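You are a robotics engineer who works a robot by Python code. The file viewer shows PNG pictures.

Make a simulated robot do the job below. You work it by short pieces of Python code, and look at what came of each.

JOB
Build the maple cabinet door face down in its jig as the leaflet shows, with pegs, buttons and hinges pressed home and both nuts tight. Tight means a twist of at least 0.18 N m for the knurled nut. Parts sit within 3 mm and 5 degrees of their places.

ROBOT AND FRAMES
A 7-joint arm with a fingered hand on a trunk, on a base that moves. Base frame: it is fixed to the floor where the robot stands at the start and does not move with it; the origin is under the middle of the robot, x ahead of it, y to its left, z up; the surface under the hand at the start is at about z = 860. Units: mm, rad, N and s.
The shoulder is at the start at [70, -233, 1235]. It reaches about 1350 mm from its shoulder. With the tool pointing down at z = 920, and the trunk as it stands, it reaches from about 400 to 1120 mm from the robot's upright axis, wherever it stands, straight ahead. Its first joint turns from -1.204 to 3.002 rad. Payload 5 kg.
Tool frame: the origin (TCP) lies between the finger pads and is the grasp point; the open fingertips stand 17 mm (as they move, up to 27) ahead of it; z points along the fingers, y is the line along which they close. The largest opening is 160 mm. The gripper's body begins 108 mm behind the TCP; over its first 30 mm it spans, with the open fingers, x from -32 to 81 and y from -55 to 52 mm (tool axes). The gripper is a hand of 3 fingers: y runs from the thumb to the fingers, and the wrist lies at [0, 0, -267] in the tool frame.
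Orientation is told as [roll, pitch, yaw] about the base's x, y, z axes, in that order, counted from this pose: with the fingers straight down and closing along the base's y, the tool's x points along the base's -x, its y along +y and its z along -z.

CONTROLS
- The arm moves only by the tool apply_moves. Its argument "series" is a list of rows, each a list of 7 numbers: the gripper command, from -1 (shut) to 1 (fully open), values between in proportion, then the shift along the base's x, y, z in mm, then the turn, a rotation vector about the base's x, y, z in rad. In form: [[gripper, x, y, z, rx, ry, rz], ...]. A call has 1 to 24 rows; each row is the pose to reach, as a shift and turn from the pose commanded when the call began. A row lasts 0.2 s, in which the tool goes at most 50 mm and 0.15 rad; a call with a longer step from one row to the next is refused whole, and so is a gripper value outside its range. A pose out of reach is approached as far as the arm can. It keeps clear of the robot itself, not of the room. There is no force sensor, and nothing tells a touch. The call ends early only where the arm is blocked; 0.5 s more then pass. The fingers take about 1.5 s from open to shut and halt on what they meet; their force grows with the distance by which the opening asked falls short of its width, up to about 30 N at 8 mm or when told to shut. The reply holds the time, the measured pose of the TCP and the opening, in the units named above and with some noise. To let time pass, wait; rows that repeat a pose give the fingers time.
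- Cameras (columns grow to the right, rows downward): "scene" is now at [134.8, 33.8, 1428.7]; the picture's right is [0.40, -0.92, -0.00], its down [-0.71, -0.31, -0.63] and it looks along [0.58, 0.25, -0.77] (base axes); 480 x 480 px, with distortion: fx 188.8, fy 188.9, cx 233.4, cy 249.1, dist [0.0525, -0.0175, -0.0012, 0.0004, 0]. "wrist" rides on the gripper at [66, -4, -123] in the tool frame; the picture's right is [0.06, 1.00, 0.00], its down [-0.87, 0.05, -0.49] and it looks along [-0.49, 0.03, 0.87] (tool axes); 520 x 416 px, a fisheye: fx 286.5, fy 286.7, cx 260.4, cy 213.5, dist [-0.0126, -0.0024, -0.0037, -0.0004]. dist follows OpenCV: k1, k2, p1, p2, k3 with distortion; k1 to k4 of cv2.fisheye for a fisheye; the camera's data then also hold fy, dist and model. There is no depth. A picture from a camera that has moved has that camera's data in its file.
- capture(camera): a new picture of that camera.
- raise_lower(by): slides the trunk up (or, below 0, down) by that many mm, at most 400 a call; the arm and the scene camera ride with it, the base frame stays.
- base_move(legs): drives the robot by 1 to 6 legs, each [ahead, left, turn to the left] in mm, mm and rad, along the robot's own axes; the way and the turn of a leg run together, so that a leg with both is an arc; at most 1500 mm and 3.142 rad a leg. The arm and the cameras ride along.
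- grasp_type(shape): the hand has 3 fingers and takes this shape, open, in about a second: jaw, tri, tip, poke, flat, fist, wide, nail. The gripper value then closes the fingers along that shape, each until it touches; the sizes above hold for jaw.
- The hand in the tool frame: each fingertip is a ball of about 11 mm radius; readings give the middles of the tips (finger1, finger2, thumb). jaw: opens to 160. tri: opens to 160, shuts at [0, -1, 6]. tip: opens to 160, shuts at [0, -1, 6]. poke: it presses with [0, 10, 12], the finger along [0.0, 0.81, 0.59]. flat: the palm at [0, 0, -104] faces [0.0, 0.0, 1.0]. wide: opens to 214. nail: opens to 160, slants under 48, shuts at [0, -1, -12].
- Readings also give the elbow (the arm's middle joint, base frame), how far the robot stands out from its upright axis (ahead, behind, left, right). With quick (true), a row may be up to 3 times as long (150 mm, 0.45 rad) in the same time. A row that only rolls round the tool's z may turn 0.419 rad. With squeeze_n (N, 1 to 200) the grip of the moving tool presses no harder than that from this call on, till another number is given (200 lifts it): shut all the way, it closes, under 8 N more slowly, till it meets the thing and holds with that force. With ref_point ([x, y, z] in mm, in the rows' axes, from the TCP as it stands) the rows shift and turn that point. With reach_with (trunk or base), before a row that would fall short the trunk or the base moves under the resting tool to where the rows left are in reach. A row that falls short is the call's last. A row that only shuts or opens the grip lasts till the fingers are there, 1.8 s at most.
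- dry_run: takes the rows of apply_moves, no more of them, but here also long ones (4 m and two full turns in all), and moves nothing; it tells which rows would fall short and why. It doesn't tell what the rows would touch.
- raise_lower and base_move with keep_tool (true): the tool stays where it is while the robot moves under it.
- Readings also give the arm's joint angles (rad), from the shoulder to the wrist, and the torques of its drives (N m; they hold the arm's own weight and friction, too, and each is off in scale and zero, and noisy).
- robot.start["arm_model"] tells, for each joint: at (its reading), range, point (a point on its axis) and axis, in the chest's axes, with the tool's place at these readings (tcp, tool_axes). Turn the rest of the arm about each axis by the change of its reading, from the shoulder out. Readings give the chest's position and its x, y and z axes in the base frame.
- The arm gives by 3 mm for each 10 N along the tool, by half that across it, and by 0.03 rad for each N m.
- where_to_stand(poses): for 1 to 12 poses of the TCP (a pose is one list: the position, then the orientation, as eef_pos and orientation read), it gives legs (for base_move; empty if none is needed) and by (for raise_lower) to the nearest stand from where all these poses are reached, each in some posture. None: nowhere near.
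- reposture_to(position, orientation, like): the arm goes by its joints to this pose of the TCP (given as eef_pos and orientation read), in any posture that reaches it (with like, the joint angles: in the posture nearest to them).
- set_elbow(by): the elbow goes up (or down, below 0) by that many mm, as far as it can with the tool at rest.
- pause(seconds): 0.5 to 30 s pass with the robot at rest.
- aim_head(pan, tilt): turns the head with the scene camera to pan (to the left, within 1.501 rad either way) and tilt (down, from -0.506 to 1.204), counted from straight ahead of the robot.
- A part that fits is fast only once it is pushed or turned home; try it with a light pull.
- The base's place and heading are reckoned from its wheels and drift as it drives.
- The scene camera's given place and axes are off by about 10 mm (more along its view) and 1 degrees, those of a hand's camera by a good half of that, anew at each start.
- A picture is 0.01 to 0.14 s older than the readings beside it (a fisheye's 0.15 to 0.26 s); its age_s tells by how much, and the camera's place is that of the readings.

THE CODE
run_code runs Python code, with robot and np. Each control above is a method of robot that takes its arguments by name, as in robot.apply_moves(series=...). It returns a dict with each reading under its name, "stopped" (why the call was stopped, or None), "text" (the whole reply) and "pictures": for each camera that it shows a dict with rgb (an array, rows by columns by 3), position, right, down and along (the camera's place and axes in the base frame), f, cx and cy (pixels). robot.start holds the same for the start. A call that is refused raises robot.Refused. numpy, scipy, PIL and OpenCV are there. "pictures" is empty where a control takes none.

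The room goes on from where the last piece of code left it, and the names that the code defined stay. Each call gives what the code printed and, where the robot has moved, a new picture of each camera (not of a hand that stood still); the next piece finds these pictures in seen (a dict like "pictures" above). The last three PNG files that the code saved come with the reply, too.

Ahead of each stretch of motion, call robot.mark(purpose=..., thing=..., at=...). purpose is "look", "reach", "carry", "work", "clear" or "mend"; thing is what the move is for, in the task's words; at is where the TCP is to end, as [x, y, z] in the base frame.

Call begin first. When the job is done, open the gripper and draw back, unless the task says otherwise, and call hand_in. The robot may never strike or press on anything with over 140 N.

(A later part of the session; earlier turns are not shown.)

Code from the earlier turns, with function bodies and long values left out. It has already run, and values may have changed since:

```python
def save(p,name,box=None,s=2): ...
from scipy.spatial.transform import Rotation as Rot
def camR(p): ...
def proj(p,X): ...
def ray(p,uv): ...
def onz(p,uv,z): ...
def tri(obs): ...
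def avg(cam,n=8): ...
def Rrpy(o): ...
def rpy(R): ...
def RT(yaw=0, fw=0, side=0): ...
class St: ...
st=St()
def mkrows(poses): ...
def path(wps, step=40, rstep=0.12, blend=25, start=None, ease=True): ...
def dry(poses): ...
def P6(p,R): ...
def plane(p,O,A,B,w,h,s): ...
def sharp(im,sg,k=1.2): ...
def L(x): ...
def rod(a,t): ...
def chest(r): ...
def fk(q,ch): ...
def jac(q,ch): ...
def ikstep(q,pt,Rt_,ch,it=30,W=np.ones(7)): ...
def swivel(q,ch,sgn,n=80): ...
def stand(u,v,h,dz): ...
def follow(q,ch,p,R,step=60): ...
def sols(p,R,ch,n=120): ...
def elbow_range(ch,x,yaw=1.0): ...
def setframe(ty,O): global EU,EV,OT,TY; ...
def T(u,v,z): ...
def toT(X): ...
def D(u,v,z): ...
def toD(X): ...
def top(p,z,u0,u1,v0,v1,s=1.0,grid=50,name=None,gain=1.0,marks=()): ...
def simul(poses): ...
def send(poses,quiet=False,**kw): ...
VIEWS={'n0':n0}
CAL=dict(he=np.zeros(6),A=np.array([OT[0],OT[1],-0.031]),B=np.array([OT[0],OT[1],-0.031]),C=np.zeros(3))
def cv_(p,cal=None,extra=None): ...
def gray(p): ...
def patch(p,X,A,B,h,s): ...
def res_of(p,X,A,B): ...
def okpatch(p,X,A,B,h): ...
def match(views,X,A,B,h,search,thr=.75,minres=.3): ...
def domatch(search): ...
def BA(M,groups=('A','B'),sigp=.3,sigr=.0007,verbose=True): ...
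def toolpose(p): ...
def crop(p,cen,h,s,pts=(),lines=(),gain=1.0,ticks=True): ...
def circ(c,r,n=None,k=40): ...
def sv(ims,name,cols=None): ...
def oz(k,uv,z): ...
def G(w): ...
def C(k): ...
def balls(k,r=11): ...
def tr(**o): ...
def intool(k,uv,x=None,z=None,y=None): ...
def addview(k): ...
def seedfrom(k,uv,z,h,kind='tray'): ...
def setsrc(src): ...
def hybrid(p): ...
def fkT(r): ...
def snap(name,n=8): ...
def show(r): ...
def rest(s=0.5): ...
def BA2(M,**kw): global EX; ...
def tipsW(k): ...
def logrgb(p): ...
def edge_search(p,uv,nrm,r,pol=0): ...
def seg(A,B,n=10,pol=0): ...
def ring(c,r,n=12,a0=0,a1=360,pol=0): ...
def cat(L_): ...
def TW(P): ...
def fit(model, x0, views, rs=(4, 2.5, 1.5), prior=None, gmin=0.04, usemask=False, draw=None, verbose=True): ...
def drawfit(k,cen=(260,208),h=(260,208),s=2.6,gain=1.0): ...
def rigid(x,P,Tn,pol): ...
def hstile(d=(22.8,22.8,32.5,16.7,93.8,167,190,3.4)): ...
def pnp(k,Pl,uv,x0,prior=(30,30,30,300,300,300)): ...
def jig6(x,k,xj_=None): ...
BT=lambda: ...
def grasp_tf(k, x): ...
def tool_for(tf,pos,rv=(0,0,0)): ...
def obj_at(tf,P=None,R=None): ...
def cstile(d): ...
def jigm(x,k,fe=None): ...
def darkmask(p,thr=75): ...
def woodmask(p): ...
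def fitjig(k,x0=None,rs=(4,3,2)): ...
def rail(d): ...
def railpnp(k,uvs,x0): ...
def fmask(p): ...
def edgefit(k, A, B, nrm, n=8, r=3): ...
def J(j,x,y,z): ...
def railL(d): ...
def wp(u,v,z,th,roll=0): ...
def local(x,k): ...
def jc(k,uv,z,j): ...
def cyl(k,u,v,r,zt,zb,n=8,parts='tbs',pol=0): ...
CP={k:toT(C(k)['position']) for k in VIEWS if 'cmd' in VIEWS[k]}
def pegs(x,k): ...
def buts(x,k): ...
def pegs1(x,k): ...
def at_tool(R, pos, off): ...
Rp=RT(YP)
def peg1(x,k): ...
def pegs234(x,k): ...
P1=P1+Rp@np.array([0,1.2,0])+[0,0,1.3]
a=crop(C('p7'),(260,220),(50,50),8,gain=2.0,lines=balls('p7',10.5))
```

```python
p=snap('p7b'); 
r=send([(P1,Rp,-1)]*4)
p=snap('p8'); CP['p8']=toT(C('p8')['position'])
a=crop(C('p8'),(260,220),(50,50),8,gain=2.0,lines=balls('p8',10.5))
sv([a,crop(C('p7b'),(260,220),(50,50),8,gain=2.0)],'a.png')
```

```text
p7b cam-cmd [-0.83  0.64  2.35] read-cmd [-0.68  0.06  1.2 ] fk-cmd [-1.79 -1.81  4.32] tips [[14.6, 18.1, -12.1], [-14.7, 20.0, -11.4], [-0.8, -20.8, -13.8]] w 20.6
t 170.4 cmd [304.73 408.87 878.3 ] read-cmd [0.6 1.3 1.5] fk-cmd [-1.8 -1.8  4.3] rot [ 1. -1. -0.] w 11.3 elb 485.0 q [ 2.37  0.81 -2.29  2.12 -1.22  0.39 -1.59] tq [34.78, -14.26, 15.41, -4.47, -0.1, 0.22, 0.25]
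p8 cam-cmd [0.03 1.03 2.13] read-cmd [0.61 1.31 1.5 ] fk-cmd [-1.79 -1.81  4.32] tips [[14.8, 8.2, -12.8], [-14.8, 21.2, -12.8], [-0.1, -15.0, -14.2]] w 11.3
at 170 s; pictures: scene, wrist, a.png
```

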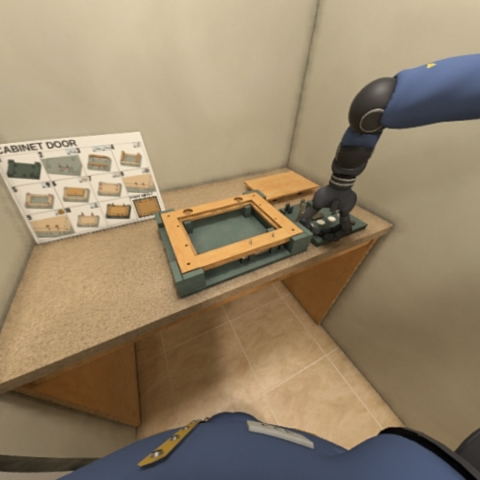

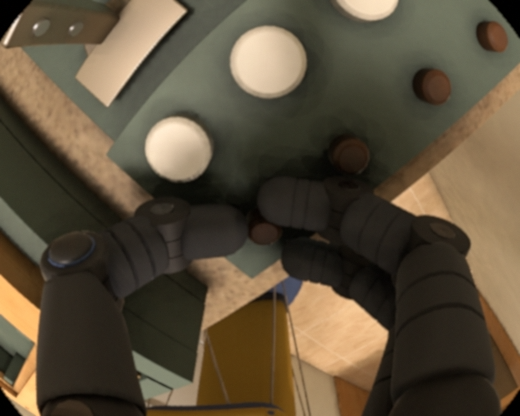

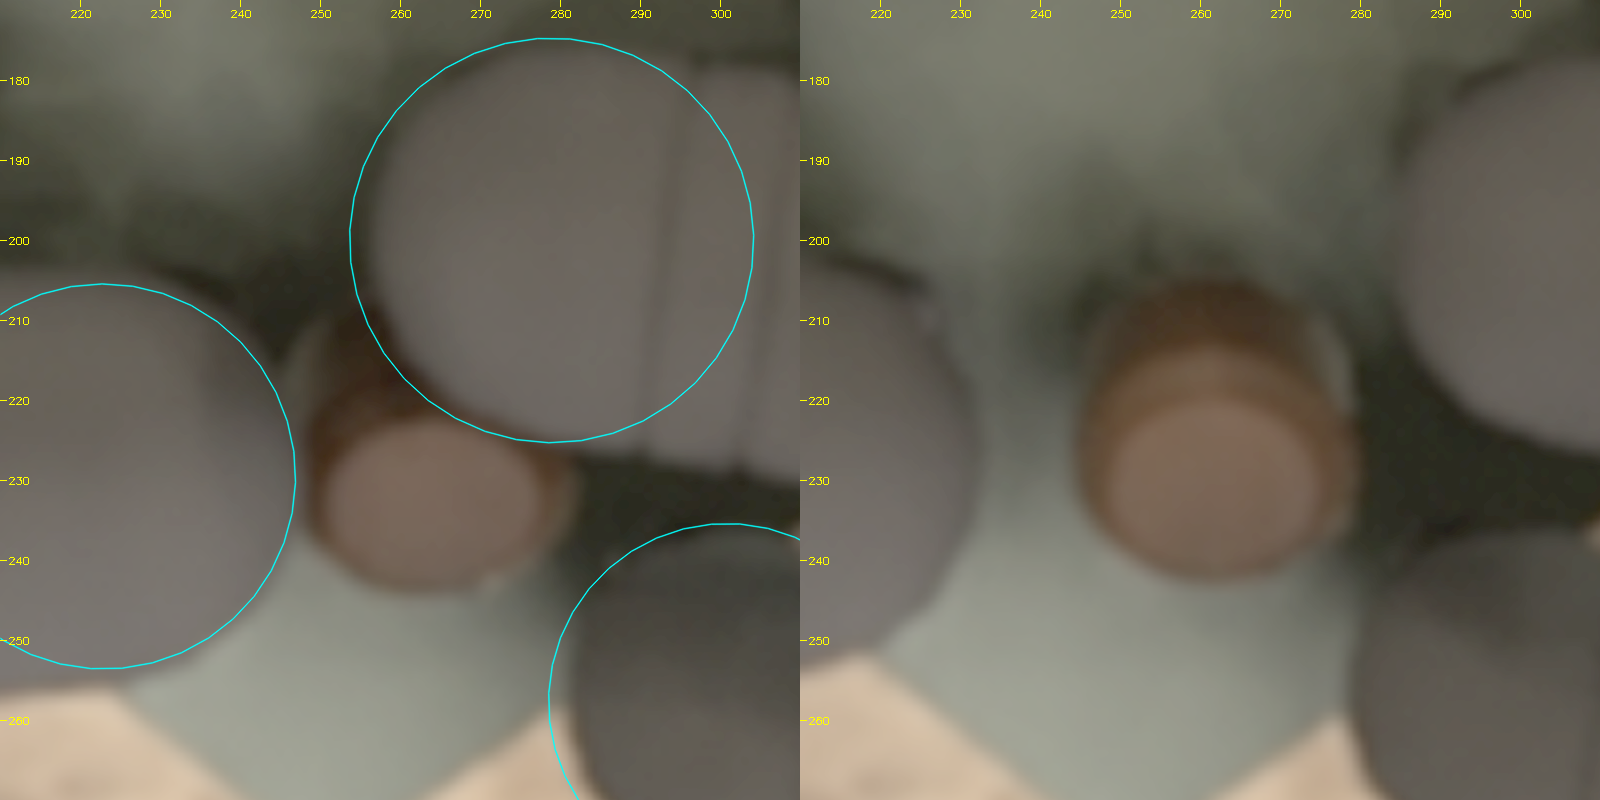

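```python
r=send([(P1+[0,0,0.5],Rp,G(15)),(P1+[0,0,4.5],Rp,G(15)),(P1+[0,0,4.5],Rp,G(15))],squeeze_n=200)
print(r['fingertips'])
P1=P1+Rp@np.array([-0.5,0,0])
r=send([(P1+[0,0,0.3],Rp,G(15))])
print(r['fingertips'])
p=snap('p9')
r=send([(P1+[0,0,0.3],Rp,-1)]*4,squeeze_n=5)
p=snap('p10')
sv([crop(C(k),(260,220),(50,50),8,gain=2.0,lines=balls(k,10.5)) for k in ('p9','p10')],'a.png')
```

```text
t 171.9 cmd [304.73 408.87 882.8 ] read-cmd [-0.3 -0.5 -1. ] fk-cmd [-2.4 -2.6  1.5] rot [-1.  1. -0.] w 15.5 elb 482.0 q [ 2.38  0.81 -2.29  2.12 -1.22  0.39 -1.59] tq [37.79, -15.3, 17.1, -5.38, -0.09, 0.21, 0.24]
[[14.9, 19.0, -11.2], [-15.1, 17.9, -11.2], [-0.6, -19.9, -13.3]]
t 172.6 cmd [304.37 408.52 878.6 ] read-cmd [1.2 0.5 1.9] fk-cmd [-1.5 -1.6  4. ] rot [ 2.  1. -0.] w 15.0 elb 482.0 q [ 2.37  0.81 -2.29  2.12 -1.22  0.39 -1.59] tq [33.8, -15.46, 14.74, -4.62, -0.04, 0.23, 0.2]
[[15.0, 18.0, -11.7], [-14.0, 18.4, -11.9], [0.0, -18.8, -13.5]]
p9 cam-cmd [-0.85  0.48  1.65] read-cmd [1.2  0.52 1.9 ] fk-cmd [-1.53 -1.58  4.02] tips [[15.0, 18.0, -11.7], [-14.0, 18.4, -11.9], [0.0, -18.8, -13.5]] w 15.0
t 173.8 cmd [304.37 408.52 878.6 ] read-cmd [ 1.5 -0.5  1.6] fk-cmd [-2.7 -1.7  4.4] rot [ 2.  1. -0.] w 4.1 elb 481.0 q [ 2.37  0.81 -2.29  2.13 -1.22  0.39 -1.58] tq [35.29, -15.47, 15.4, -4.84, -0.32, 0.2, 0.17]
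p10 cam-cmd [-1.06  0.57  0.83] read-cmd [ 1.46 -0.53  1.6 ] fk-cmd [-2.73 -1.75  4.4 ] tips [[15.2, 10.7, -12.4], [-14.8, 11.1, -11.8], [0.3, -16.0, -14.4]] w 4.1
at 174 s; pictures: scene, wrist, a.png
```

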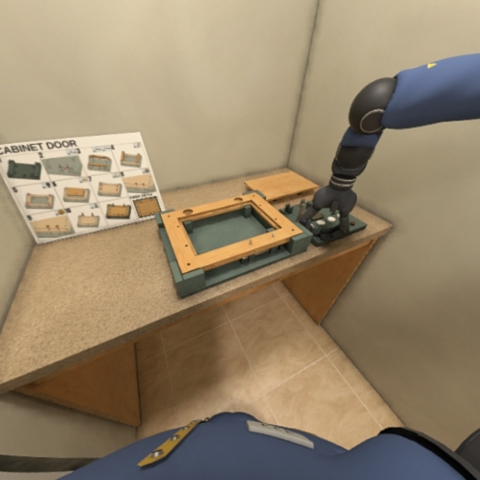

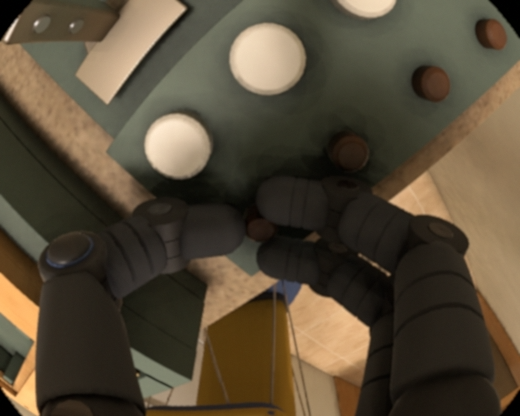

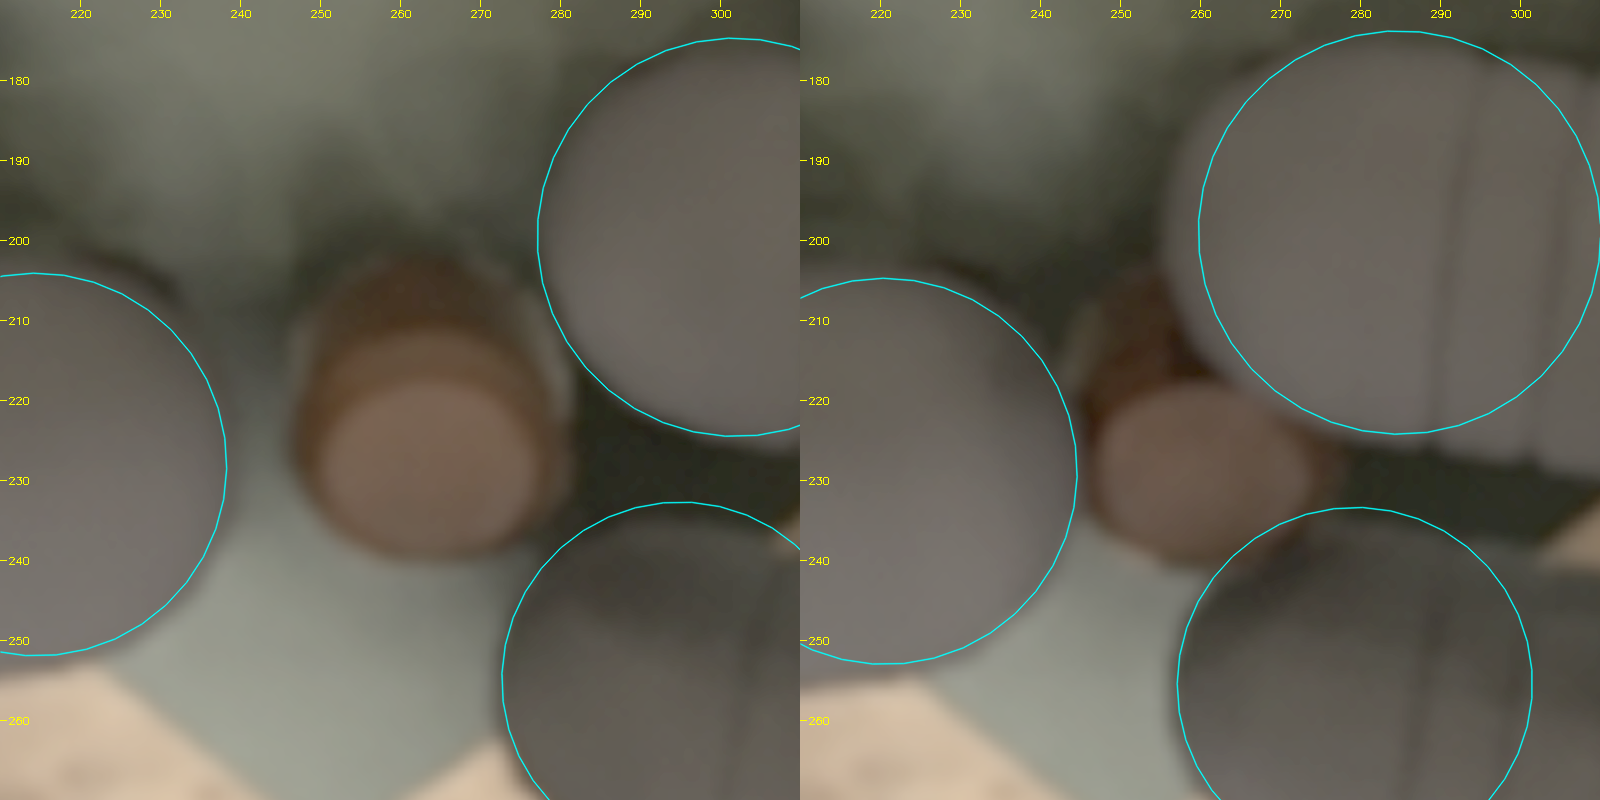

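```python
robot.mark(purpose='carry',thing='first peg',at=L(T(193,423,935)))
P1=P1+Rp@np.array([0,0.8,0])
r=send([(P1+[0,0,d],Rp,-1) for d in (2,5,9)])
p=snap('p11')
sv([crop(C(k),(260,220),(50,50),8,gain=2.0,lines=balls(k,10.5)) for k in ('p10','p11')],'a.png')
```

```text
t 174.8 cmd [304.94 407.95 887.3 ] read-cmd [ 0.2 -0.7 -0.3] fk-cmd [-1.9 -1.3  2.6] rot [ 1. -1. -2.] w 0.7 elb 482.0 q [ 2.38  0.81 -2.29  2.12 -1.22  0.4  -1.59] tq [36.49, -15.57, 16.43, -5.68, -0.31, 0.18, 0.18]
p11 cam-cmd [-1.01 -0.57  0.52] read-cmd [ 0.22 -0.68 -0.3 ] fk-cmd [-1.87 -1.34  2.62] tips [[15.3, 7.8, -13.2], [-15.0, 7.6, -13.5], [0.8, -13.3, -13.9]] w 0.7
at 175 s; pictures: scene, wrist, a.png
```

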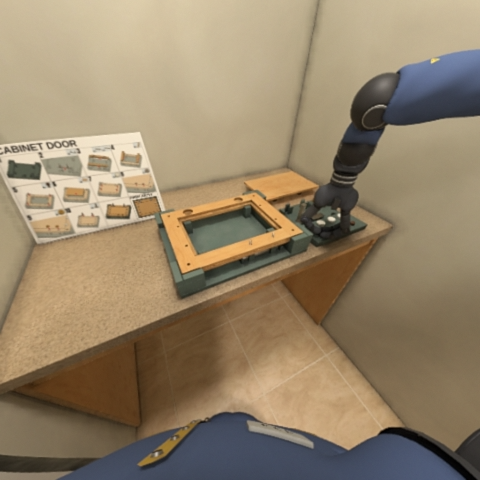

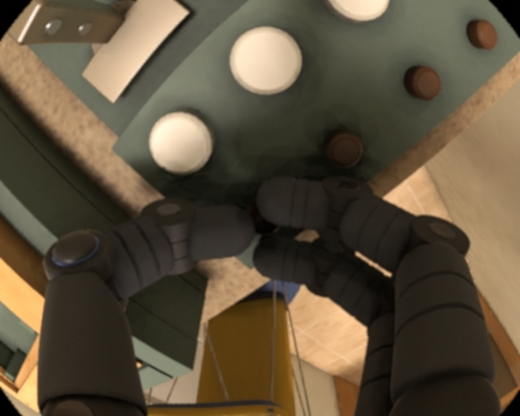

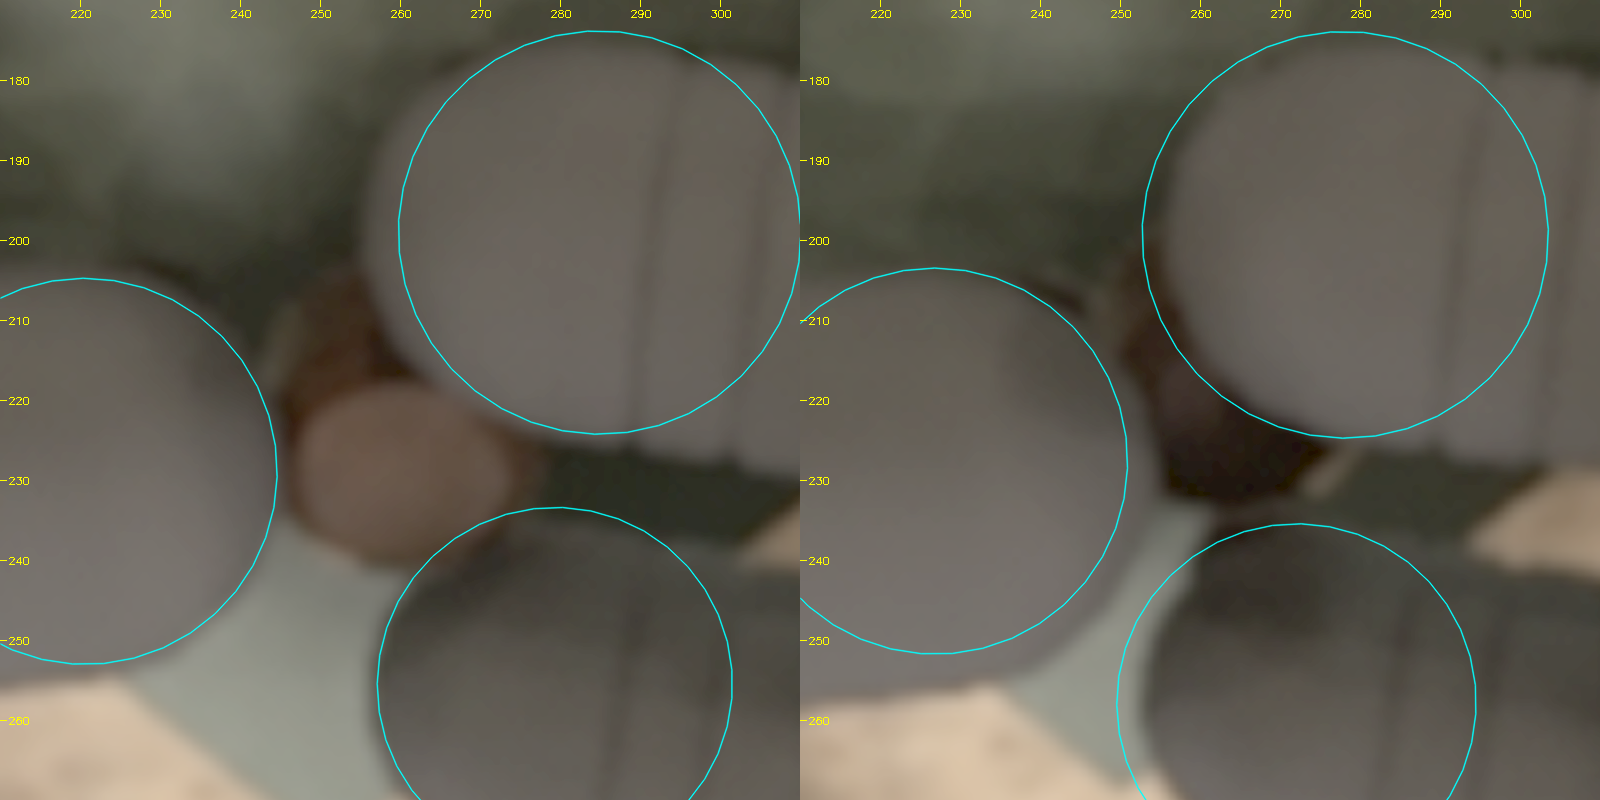

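```python
print(intool('p11',(245,208),z=-2),intool('p11',(262,234),z=-2),intool('p10',(260,229),z=-12))
p=snap('p11b')
r=send([(P1+[0,0,d],Rp,-1) for d in (13,17)])
p=snap('p12')
sv([crop(C(k),(260,220),(50,50),8,gain=2.3) for k in ('p11b','p12')],'a.png')
```

```text
[ 4.42 -6.01 -2.  ] [-9.53  2.69 -2.  ] [ -0.32   1.19 -12.  ]
p11b cam-cmd [-1.01 -0.57  0.52] read-cmd [ 0.22 -0.68 -0.3 ] fk-cmd [-1.87 -1.34  2.62] tips [[15.3, 7.8, -13.2], [-15.0, 7.6, -13.5], [0.8, -13.3, -13.9]] w 0.7
t 176.4 cmd [304.94 407.95 895.3 ] read-cmd [1.1 0.9 1. ] fk-cmd [-1.1 -2.7  2.8] rot [ 1. -1. -0.] w 0.0 elb 479.0 q [ 2.39  0.81 -2.29  2.12 -1.24  0.41 -1.59] tq [37.11, -15.56, 16.95, -5.33, -0.09, 0.19, 0.15]
p12 cam-cmd [-1.6  -0.48  1.29] read-cmd [1.1  0.91 1.  ] fk-cmd [-1.13 -2.68  2.78] tips [[15.3, 4.9, -13.8], [-14.7, 5.2, -13.4], [-0.2, -10.0, -14.3]] w 0.0
at 176 s; pictures: scene, wrist, a.png
```

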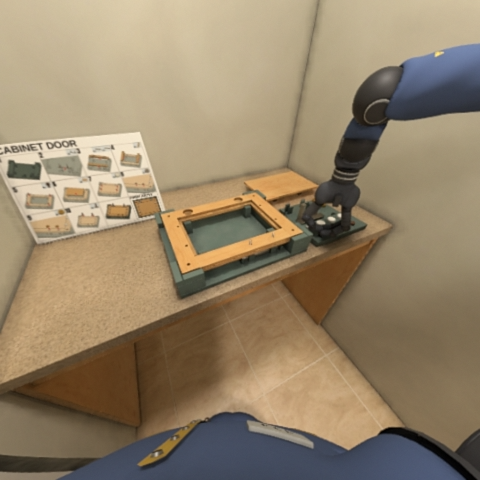

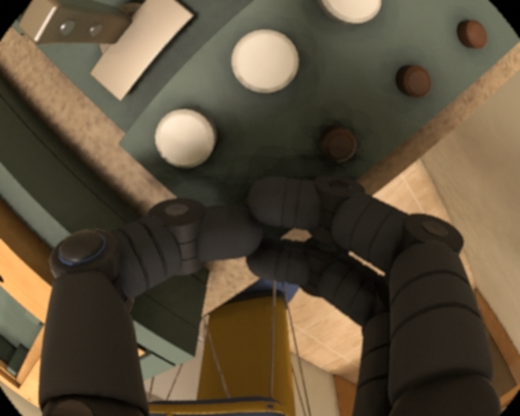

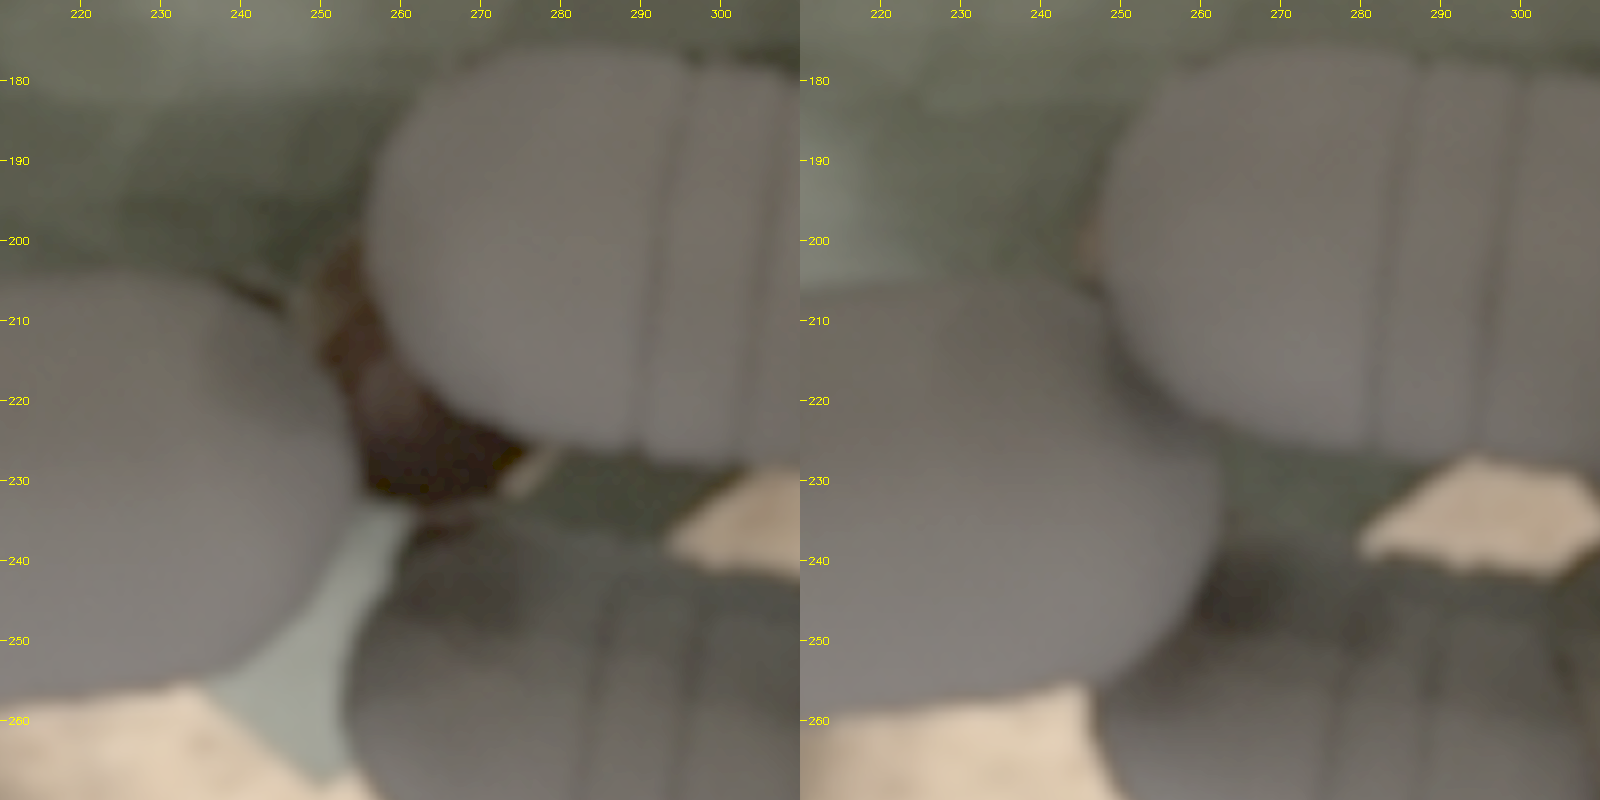

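```python
ims=[]
for k,cen in (('p1',(207,222)),('p1',(305,252)),('p1',(312,198)),('l8',(145,205)),('l8',(340,235)),('l8',(345,185))):
    ims.append(crop(C(k),cen,(28,32),9,gain=2.6))
sv(ims,'a.png',cols=3)
for k in ('h2','h3','h4','h7','h8','h9','h10'):
    rd=VIEWS[k]['read']; print(k,toT(VIEWS[k]['cmd'][0]),toD(np.array(rd['eef_pos'])-VIEWS[k]['cmd'][0]),rd['width'],rd['fingertips'],rd['joint torques'])
```

```text
h2 [349.3 596.5 884. ] [-1.32  1.11  2.5 ] 26.7 [[14.6, 22.8, 5.5], [-14.5, 23.1, 5.8], [-0.2, -24.7, 5.1]] [46.42, -8.26, 15.53, -5.46, 0.05, 0.53, 0.25]
h3 [349.3 595.8 885.2] [-0.53  0.47  1.4 ] 5.8 [[15.3, 17.3, 5.8], [-14.8, 17.8, 6.2], [0.3, -11.9, 4.7]] [46.15, -7.56, 14.96, -5.2, -0.63, 0.57, 0.21]
h4 [349.3 595.8 905.2] [-0.74 -0.73  1.1 ] 0.0 [[14.8, 8.3, 4.8], [-14.3, 7.7, 4.8], [-0.1, -2.8, 1.9]] [50.45, -9.12, 17.39, -7.42, -0.08, 0.28, 0.16]
h7 [352.  593.8 873. ] [0.83 1.35 2.3 ] 25.4 [[15.4, 24.1, -12.7], [-15.2, 24.3, -11.8], [0.5, -24.7, -12.8]] [49.32, -7.79, 18.33, -6.45, -0.15, 0.21, 0.17]
h8 [352.  593.8 868.5] [ 0.02 -1.23  1.8 ] 25.4 [[15.4, 24.1, -12.7], [-15.2, 24.3, -11.8], [0.5, -24.7, -12.8]] [50.6, -7.67, 18.14, -6.79, 0.12, 0.12, 0.19]
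h9 [352.  593.2 863.3] [1.25 0.42 3.7 ] 11.3 [[14.6, 16.3, -12.4], [-15.3, 14.8, -12.0], [-0.2, -17.6, -13.0]] [47.28, -7.38, 16.1, -4.82, -0.23, 0.31, 0.22]
h10 [352.  593.2 883.3] [ 1.53 -1.17  1.8 ] 0.2 [[15.4, 9.3, -12.4], [-14.7, 9.1, -11.9], [0.8, -12.5, -14.6]] [50.03, -8.81, 17.83, -6.97, -0.13, 0.31, 0.2]
at 176 s; pictures: a.png
```

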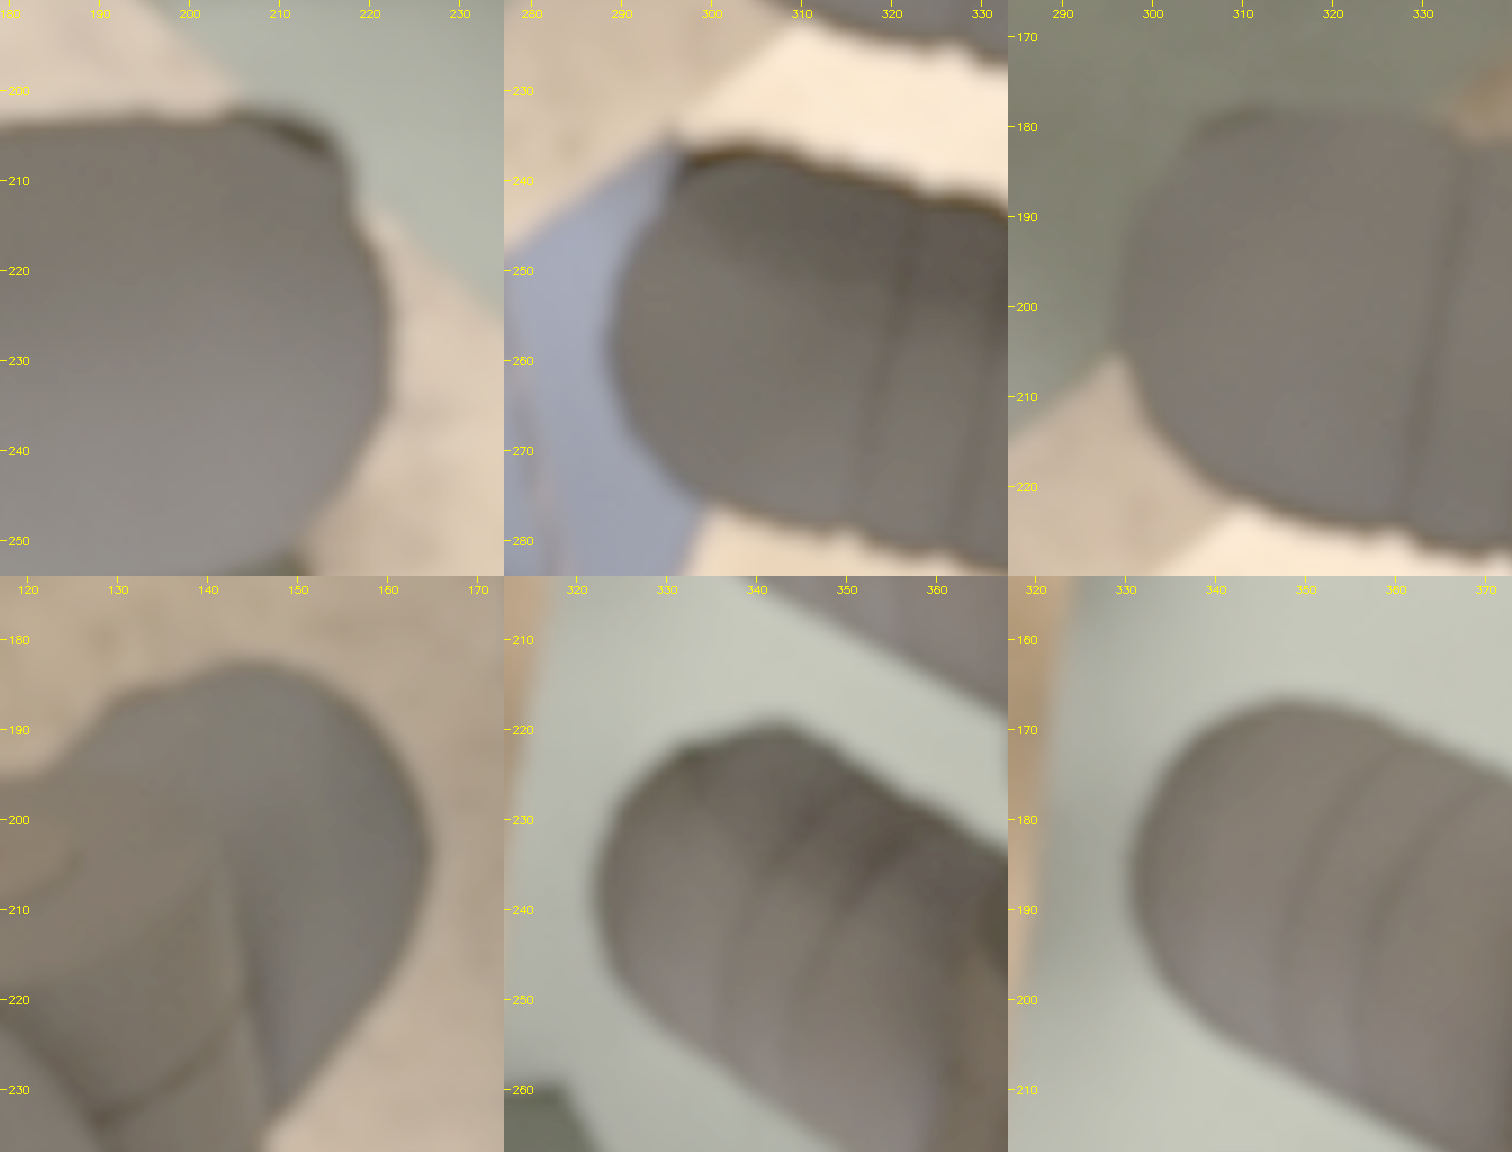

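```python
for z in (-8,-6,-4,-2,0,2):
    print(z,intool('p1',(304.5,180.5),z=z).round(1),intool('p1',(295.5,236),z=z).round(1),intool('p1',(215.5,205),z=z).round(1))
print(VIEWS['p1']['read']['fingertips'])
# height of the handle bar in the failed nail grasp
for k in ('h7','h8','h9'):
    print(k,toT(C(k)['position']))
print(CAL)
```

```text
-8 [22.2 18.7 -8. ] [-5.9 18.1 -8. ] [  8.5 -18.9  -8. ]
-6 [21.4 19.1 -6. ] [-7.2 18.5 -6. ] [  7.4 -19.2  -6. ]
-4 [20.6 19.5 -4. ] [-8.6 18.9 -4. ] [  6.3 -19.5  -4. ]
-2 [19.8 19.9 -2. ] [-9.9 19.3 -2. ] [  5.3 -19.8  -2. ]
0 [18.9 20.3  0. ] [-11.2  19.6  -0. ] [  4.2 -20.1   0. ]
2 [18.1 20.7  2. ] [-12.5  20.    2. ] [  3.1 -20.3   2. ]
[[15.2, 26.0, -12.7], [-14.2, 26.2, -12.1], [-1.0, -26.7, -12.7]]
h7 [284.7  589.71 991.76]
h8 [284.7  589.84 987.27]
h9 [284.65 589.04 982.03]
{'he': array([ 1.07, -2.97,  3.2 ,  0.  , -0.  ,  0.01]), 'A': array([-2.09, -3.01, -0.01]), 'B': array([-3.77, -2.26, -0.03]), 'C': array([0., 0., 0.])}
at 176 s; pictures: none, as the robot has not moved
```

```python
robot.mark(purpose='mend',thing='first peg',at=L(T(304,409,878)))
Rq=Rp@Rot.from_rotvec([-0.035,0,0]).as_matrix()
print('thumb lower by',(Rp@np.array([0,-16,-14]))[2]-(Rq@np.array([0,-16,-14]))[2],'finger',(Rp@np.array([0,11,-12]))[2]-(Rq@np.array([0,11,-12]))[2])
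p=VIEWS['p9']; print(intool('p9',(263.5,228.5),z=-12), toT(p['cmd'][0]))
pegc=p['cmd'][0]+Rp@intool('p9',(263.5,228.5),z=-12); print(toT(pegc))
P1=pegc-Rq@np.array([0,3.3,-12]); P1[2]=878.6; print(toT(P1))
r=send([(st.p,Rp,G(16)),(P1+[0,0,10],Rq,G(16)),(P1+[0,0,4],Rq,G(16)),(P1,Rq,G(16))],squeeze_n=200)
p=snap('p13')
r=send([(P1,Rq,G(5))]*2)
p=snap('p14')
sv([crop(C(k),(260,220),(50,50),8,gain=2.0,lines=balls(k,10.6)) for k in ('p13','p14')],'a.png')
```

```text
thumb lower by 0.5684597983405393 finger -0.3775721509295611
[  0.02   2.72 -12.  ] [304.37 408.52 878.6 ]
[306.31 406.61 890.6 ]
[304.28 408.65 878.6 ]
t 178.3 cmd [304.28 408.65 878.6 ] read-cmd [-0.5 -0.1  1.8] fk-cmd [-1.7 -2.1  3.5] rot [ 6.  4. -1.] w 15.9 elb 476.0 q [ 2.36  0.79 -2.29  2.12 -1.24  0.39 -1.58] tq [34.26, -14.01, 14.25, -4.95, -0.04, 0.02, 0.16]
p13 cam-cmd [-0.9  -0.97  1.17] read-cmd [-0.49 -0.15  1.8 ] fk-cmd [-1.75 -2.12  3.46] tips [[15.2, 17.4, -12.1], [-14.7, 17.7, -11.9], [-0.4, -20.3, -14.9]] w 15.9
t 179.2 cmd [304.28 408.65 878.6 ] read-cmd [ 1.   0.8 -1.3] fk-cmd [-2.2 -1.6  2.4] rot [ 6.  3. -1.] w 5.8 elb 477.0 q [ 2.36  0.79 -2.29  2.12 -1.24  0.39 -1.58] tq [36.93, -13.36, 14.65, -4.61, -0.89, 0.24, 0.17]
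p14 cam-cmd [-0.82  0.17 -0.1 ] read-cmd [ 1.02  0.8  -1.3 ] fk-cmd [-2.21 -1.58  2.4 ] tips [[15.2, 9.9, -13.4], [-15.0, 9.7, -14.6], [0.1, -13.5, -15.6]] w 5.8
at 179 s; pictures: scene, wrist, a.png
```

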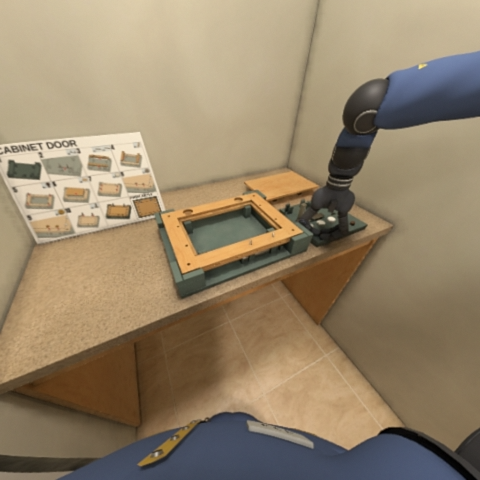

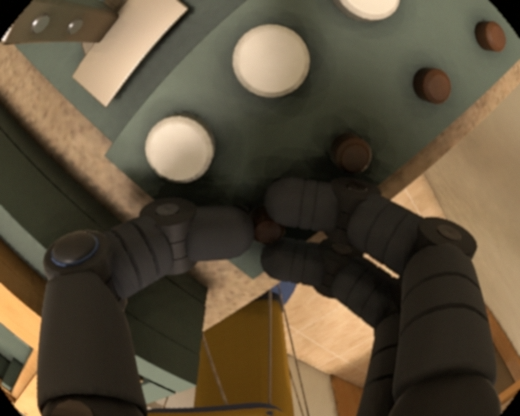

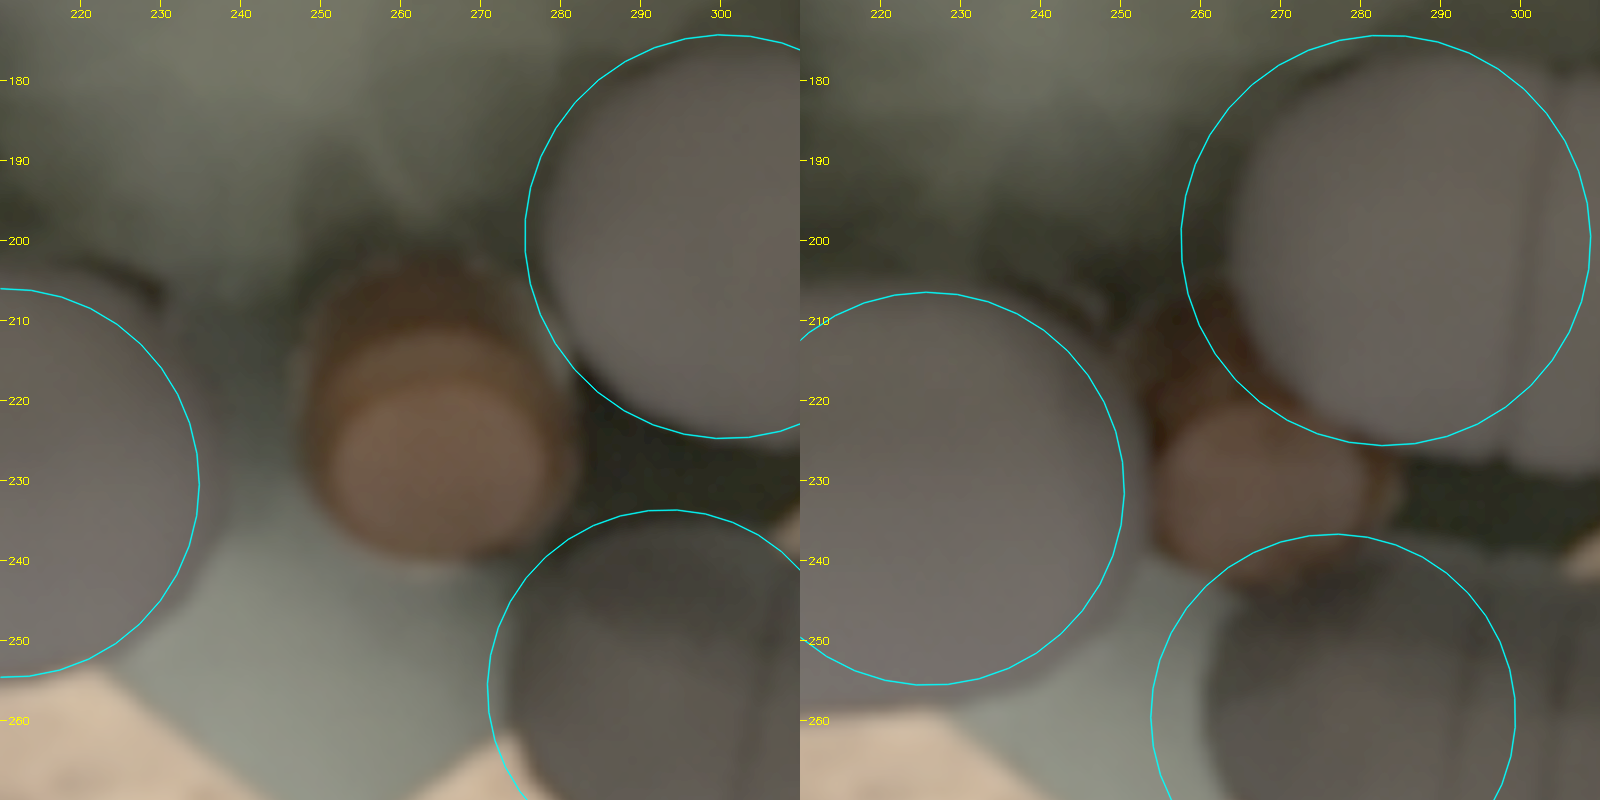

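```python
r=robot.pause(seconds=0.5); st.last=r; show(r)
p=snap('p15')
sv([crop(C(k),(260,220),(50,50),8,gain=2.0,lines=balls(k,10.6)) for k in ('p14','p15')],'a.png')
```

```text
t 179.7 cmd [304.28 408.65 878.6 ] read-cmd [0.6 0.9 1.6] fk-cmd [-2.3 -2.2  2.4] rot [ 6.  2. -1.] w 4.3 elb 480.0 q [ 2.36  0.79 -2.29  2.12 -1.24  0.39 -1.58] tq [35.45, -14.36, 14.12, -4.59, -0.91, 0.42, 0.18]
p15 cam-cmd [-1.74  1.4   0.72] read-cmd [0.64 0.94 1.6 ] fk-cmd [-2.35 -2.19  2.41] tips [[15.0, 11.4, -13.1], [-14.4, 11.3, -13.0], [0.3, -12.9, -14.5]] w 4.3
at 180 s; pictures: scene, wrist, a.png
```

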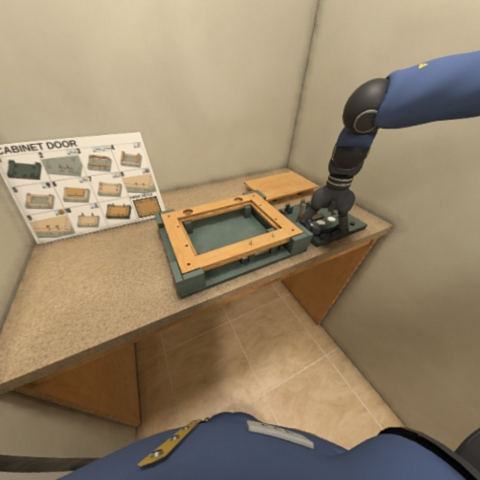

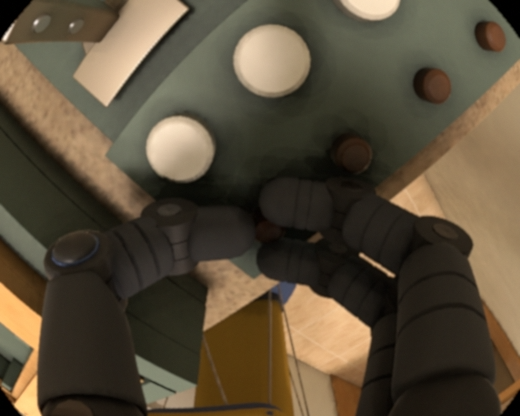

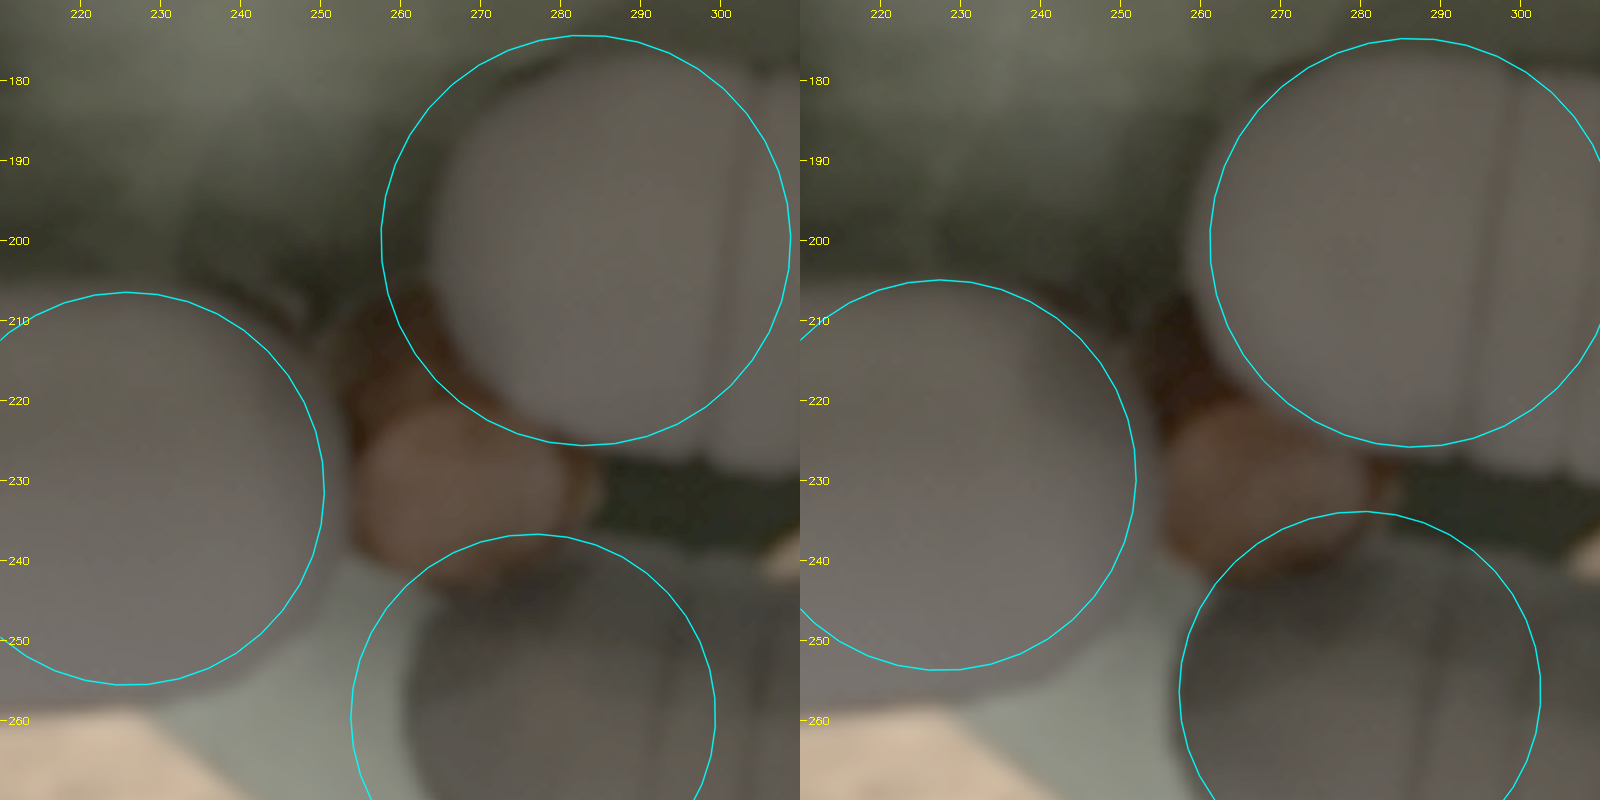

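```python
P1=P1+Rq@np.array([0,-1.6,0]); P1[2]=876.8
r=send([(P1,Rq,G(5))])
p=snap('p16')
sv([crop(C(k),(260,220),(50,50),8,gain=2.0,lines=balls(k,10.6)) for k in ('p15','p16')],'a.png')
```

```text
t 180.2 cmd [303.15 409.78 876.8 ] read-cmd [0.2 0.2 2.3] fk-cmd [-1.3 -1.3  4.8] rot [ 6.  2. -1.] w 5.3 elb 479.0 q [ 2.36  0.78 -2.29  2.12 -1.24  0.39 -1.58] tq [31.95, -14.11, 13.64, -3.83, 0.1, 0.57, 0.18]
p16 cam-cmd [-0.14  1.4   3.19] read-cmd [0.23 0.25 2.3 ] fk-cmd [-1.31 -1.31  4.79] tips [[15.0, 11.4, -13.1], [-14.9, 12.4, -13.0], [0.3, -14.0, -15.3]] w 5.3
at 180 s; pictures: scene, wrist, a.png
```

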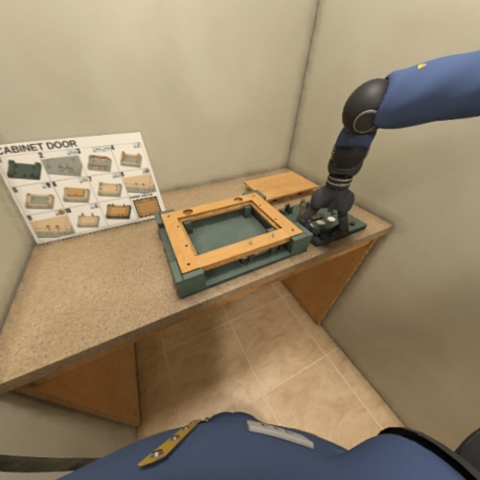

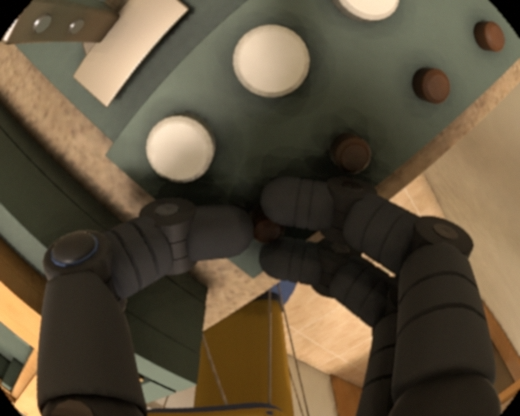

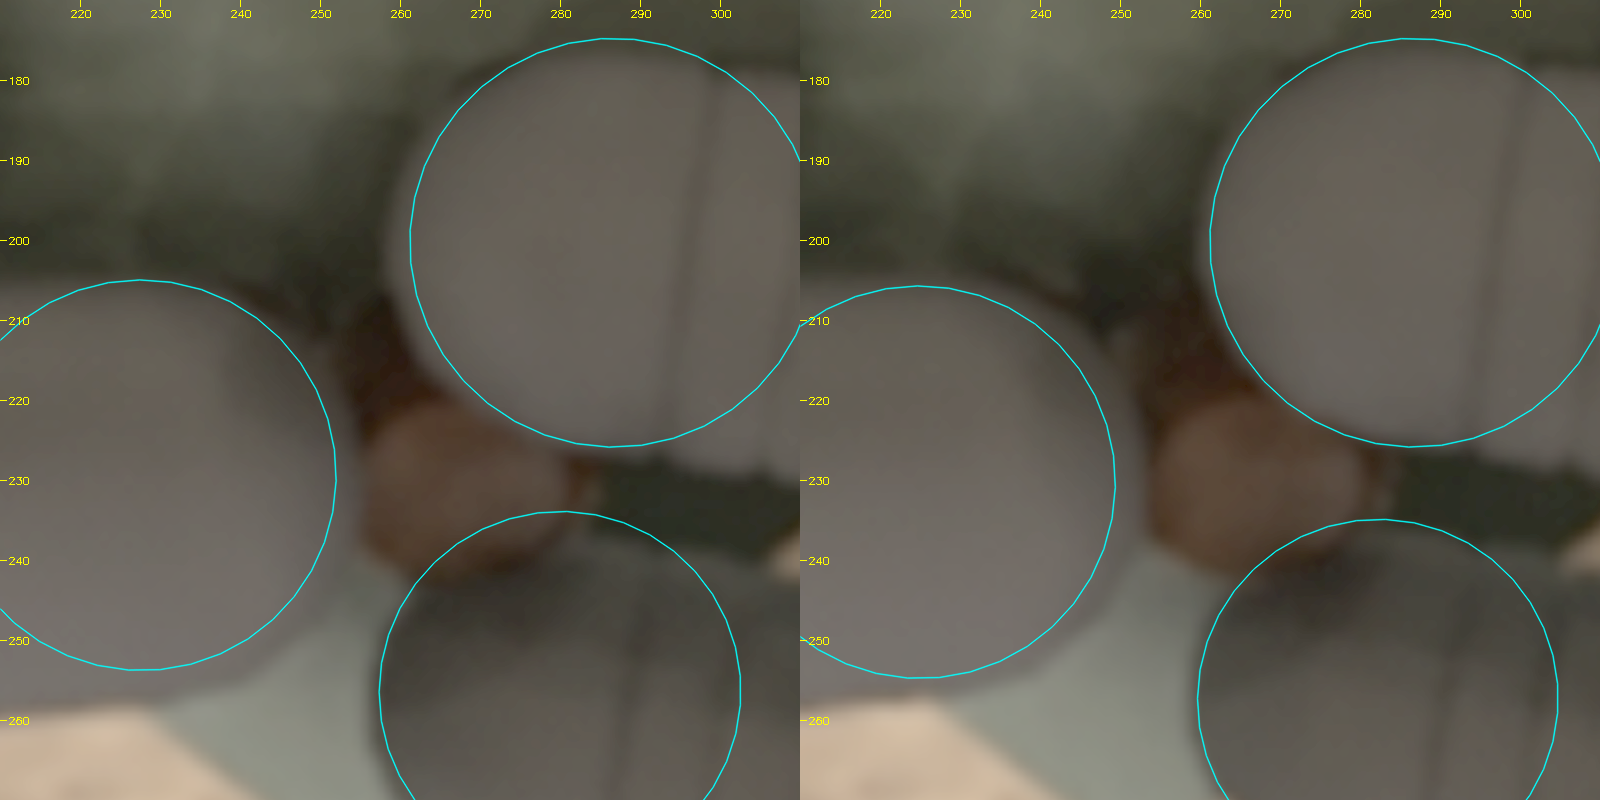

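```python
robot.mark(purpose='carry',thing='first peg',at=L(T(193,423,935)))
P1=P1+Rq@np.array([0,0.6,0])
r=send([(P1+[0,0,d],Rq,G(5)) for d in (4,8,11)])
p=snap('p17')
sv([crop(C(k),(260,220),(50,50),8,gain=2.0,lines=balls(k,10.6)) for k in ('p16','p17')],'a.png')
```

```text
t 181.2 cmd [303.57 409.35 887.82] read-cmd [-0.6 -1.1  0.6] fk-cmd [-2.6 -4.   1.8] rot [ 6.  2. -1.] w 5.6 elb 477.0 q [ 2.38  0.78 -2.29  2.12 -1.24  0.41 -1.58] tq [37.05, -14.42, 16.52, -5.94, -0.18, 0.21, 0.17]
p17 cam-cmd [-1.55 -2.43 -0.6 ] read-cmd [-0.61 -1.09  0.58] fk-cmd [-2.62 -3.96  1.8 ] tips [[14.6, 12.7, -11.8], [-14.6, 12.8, -12.2], [0.1, -15.3, -13.5]] w 5.6
at 181 s; pictures: scene, wrist, a.png
```

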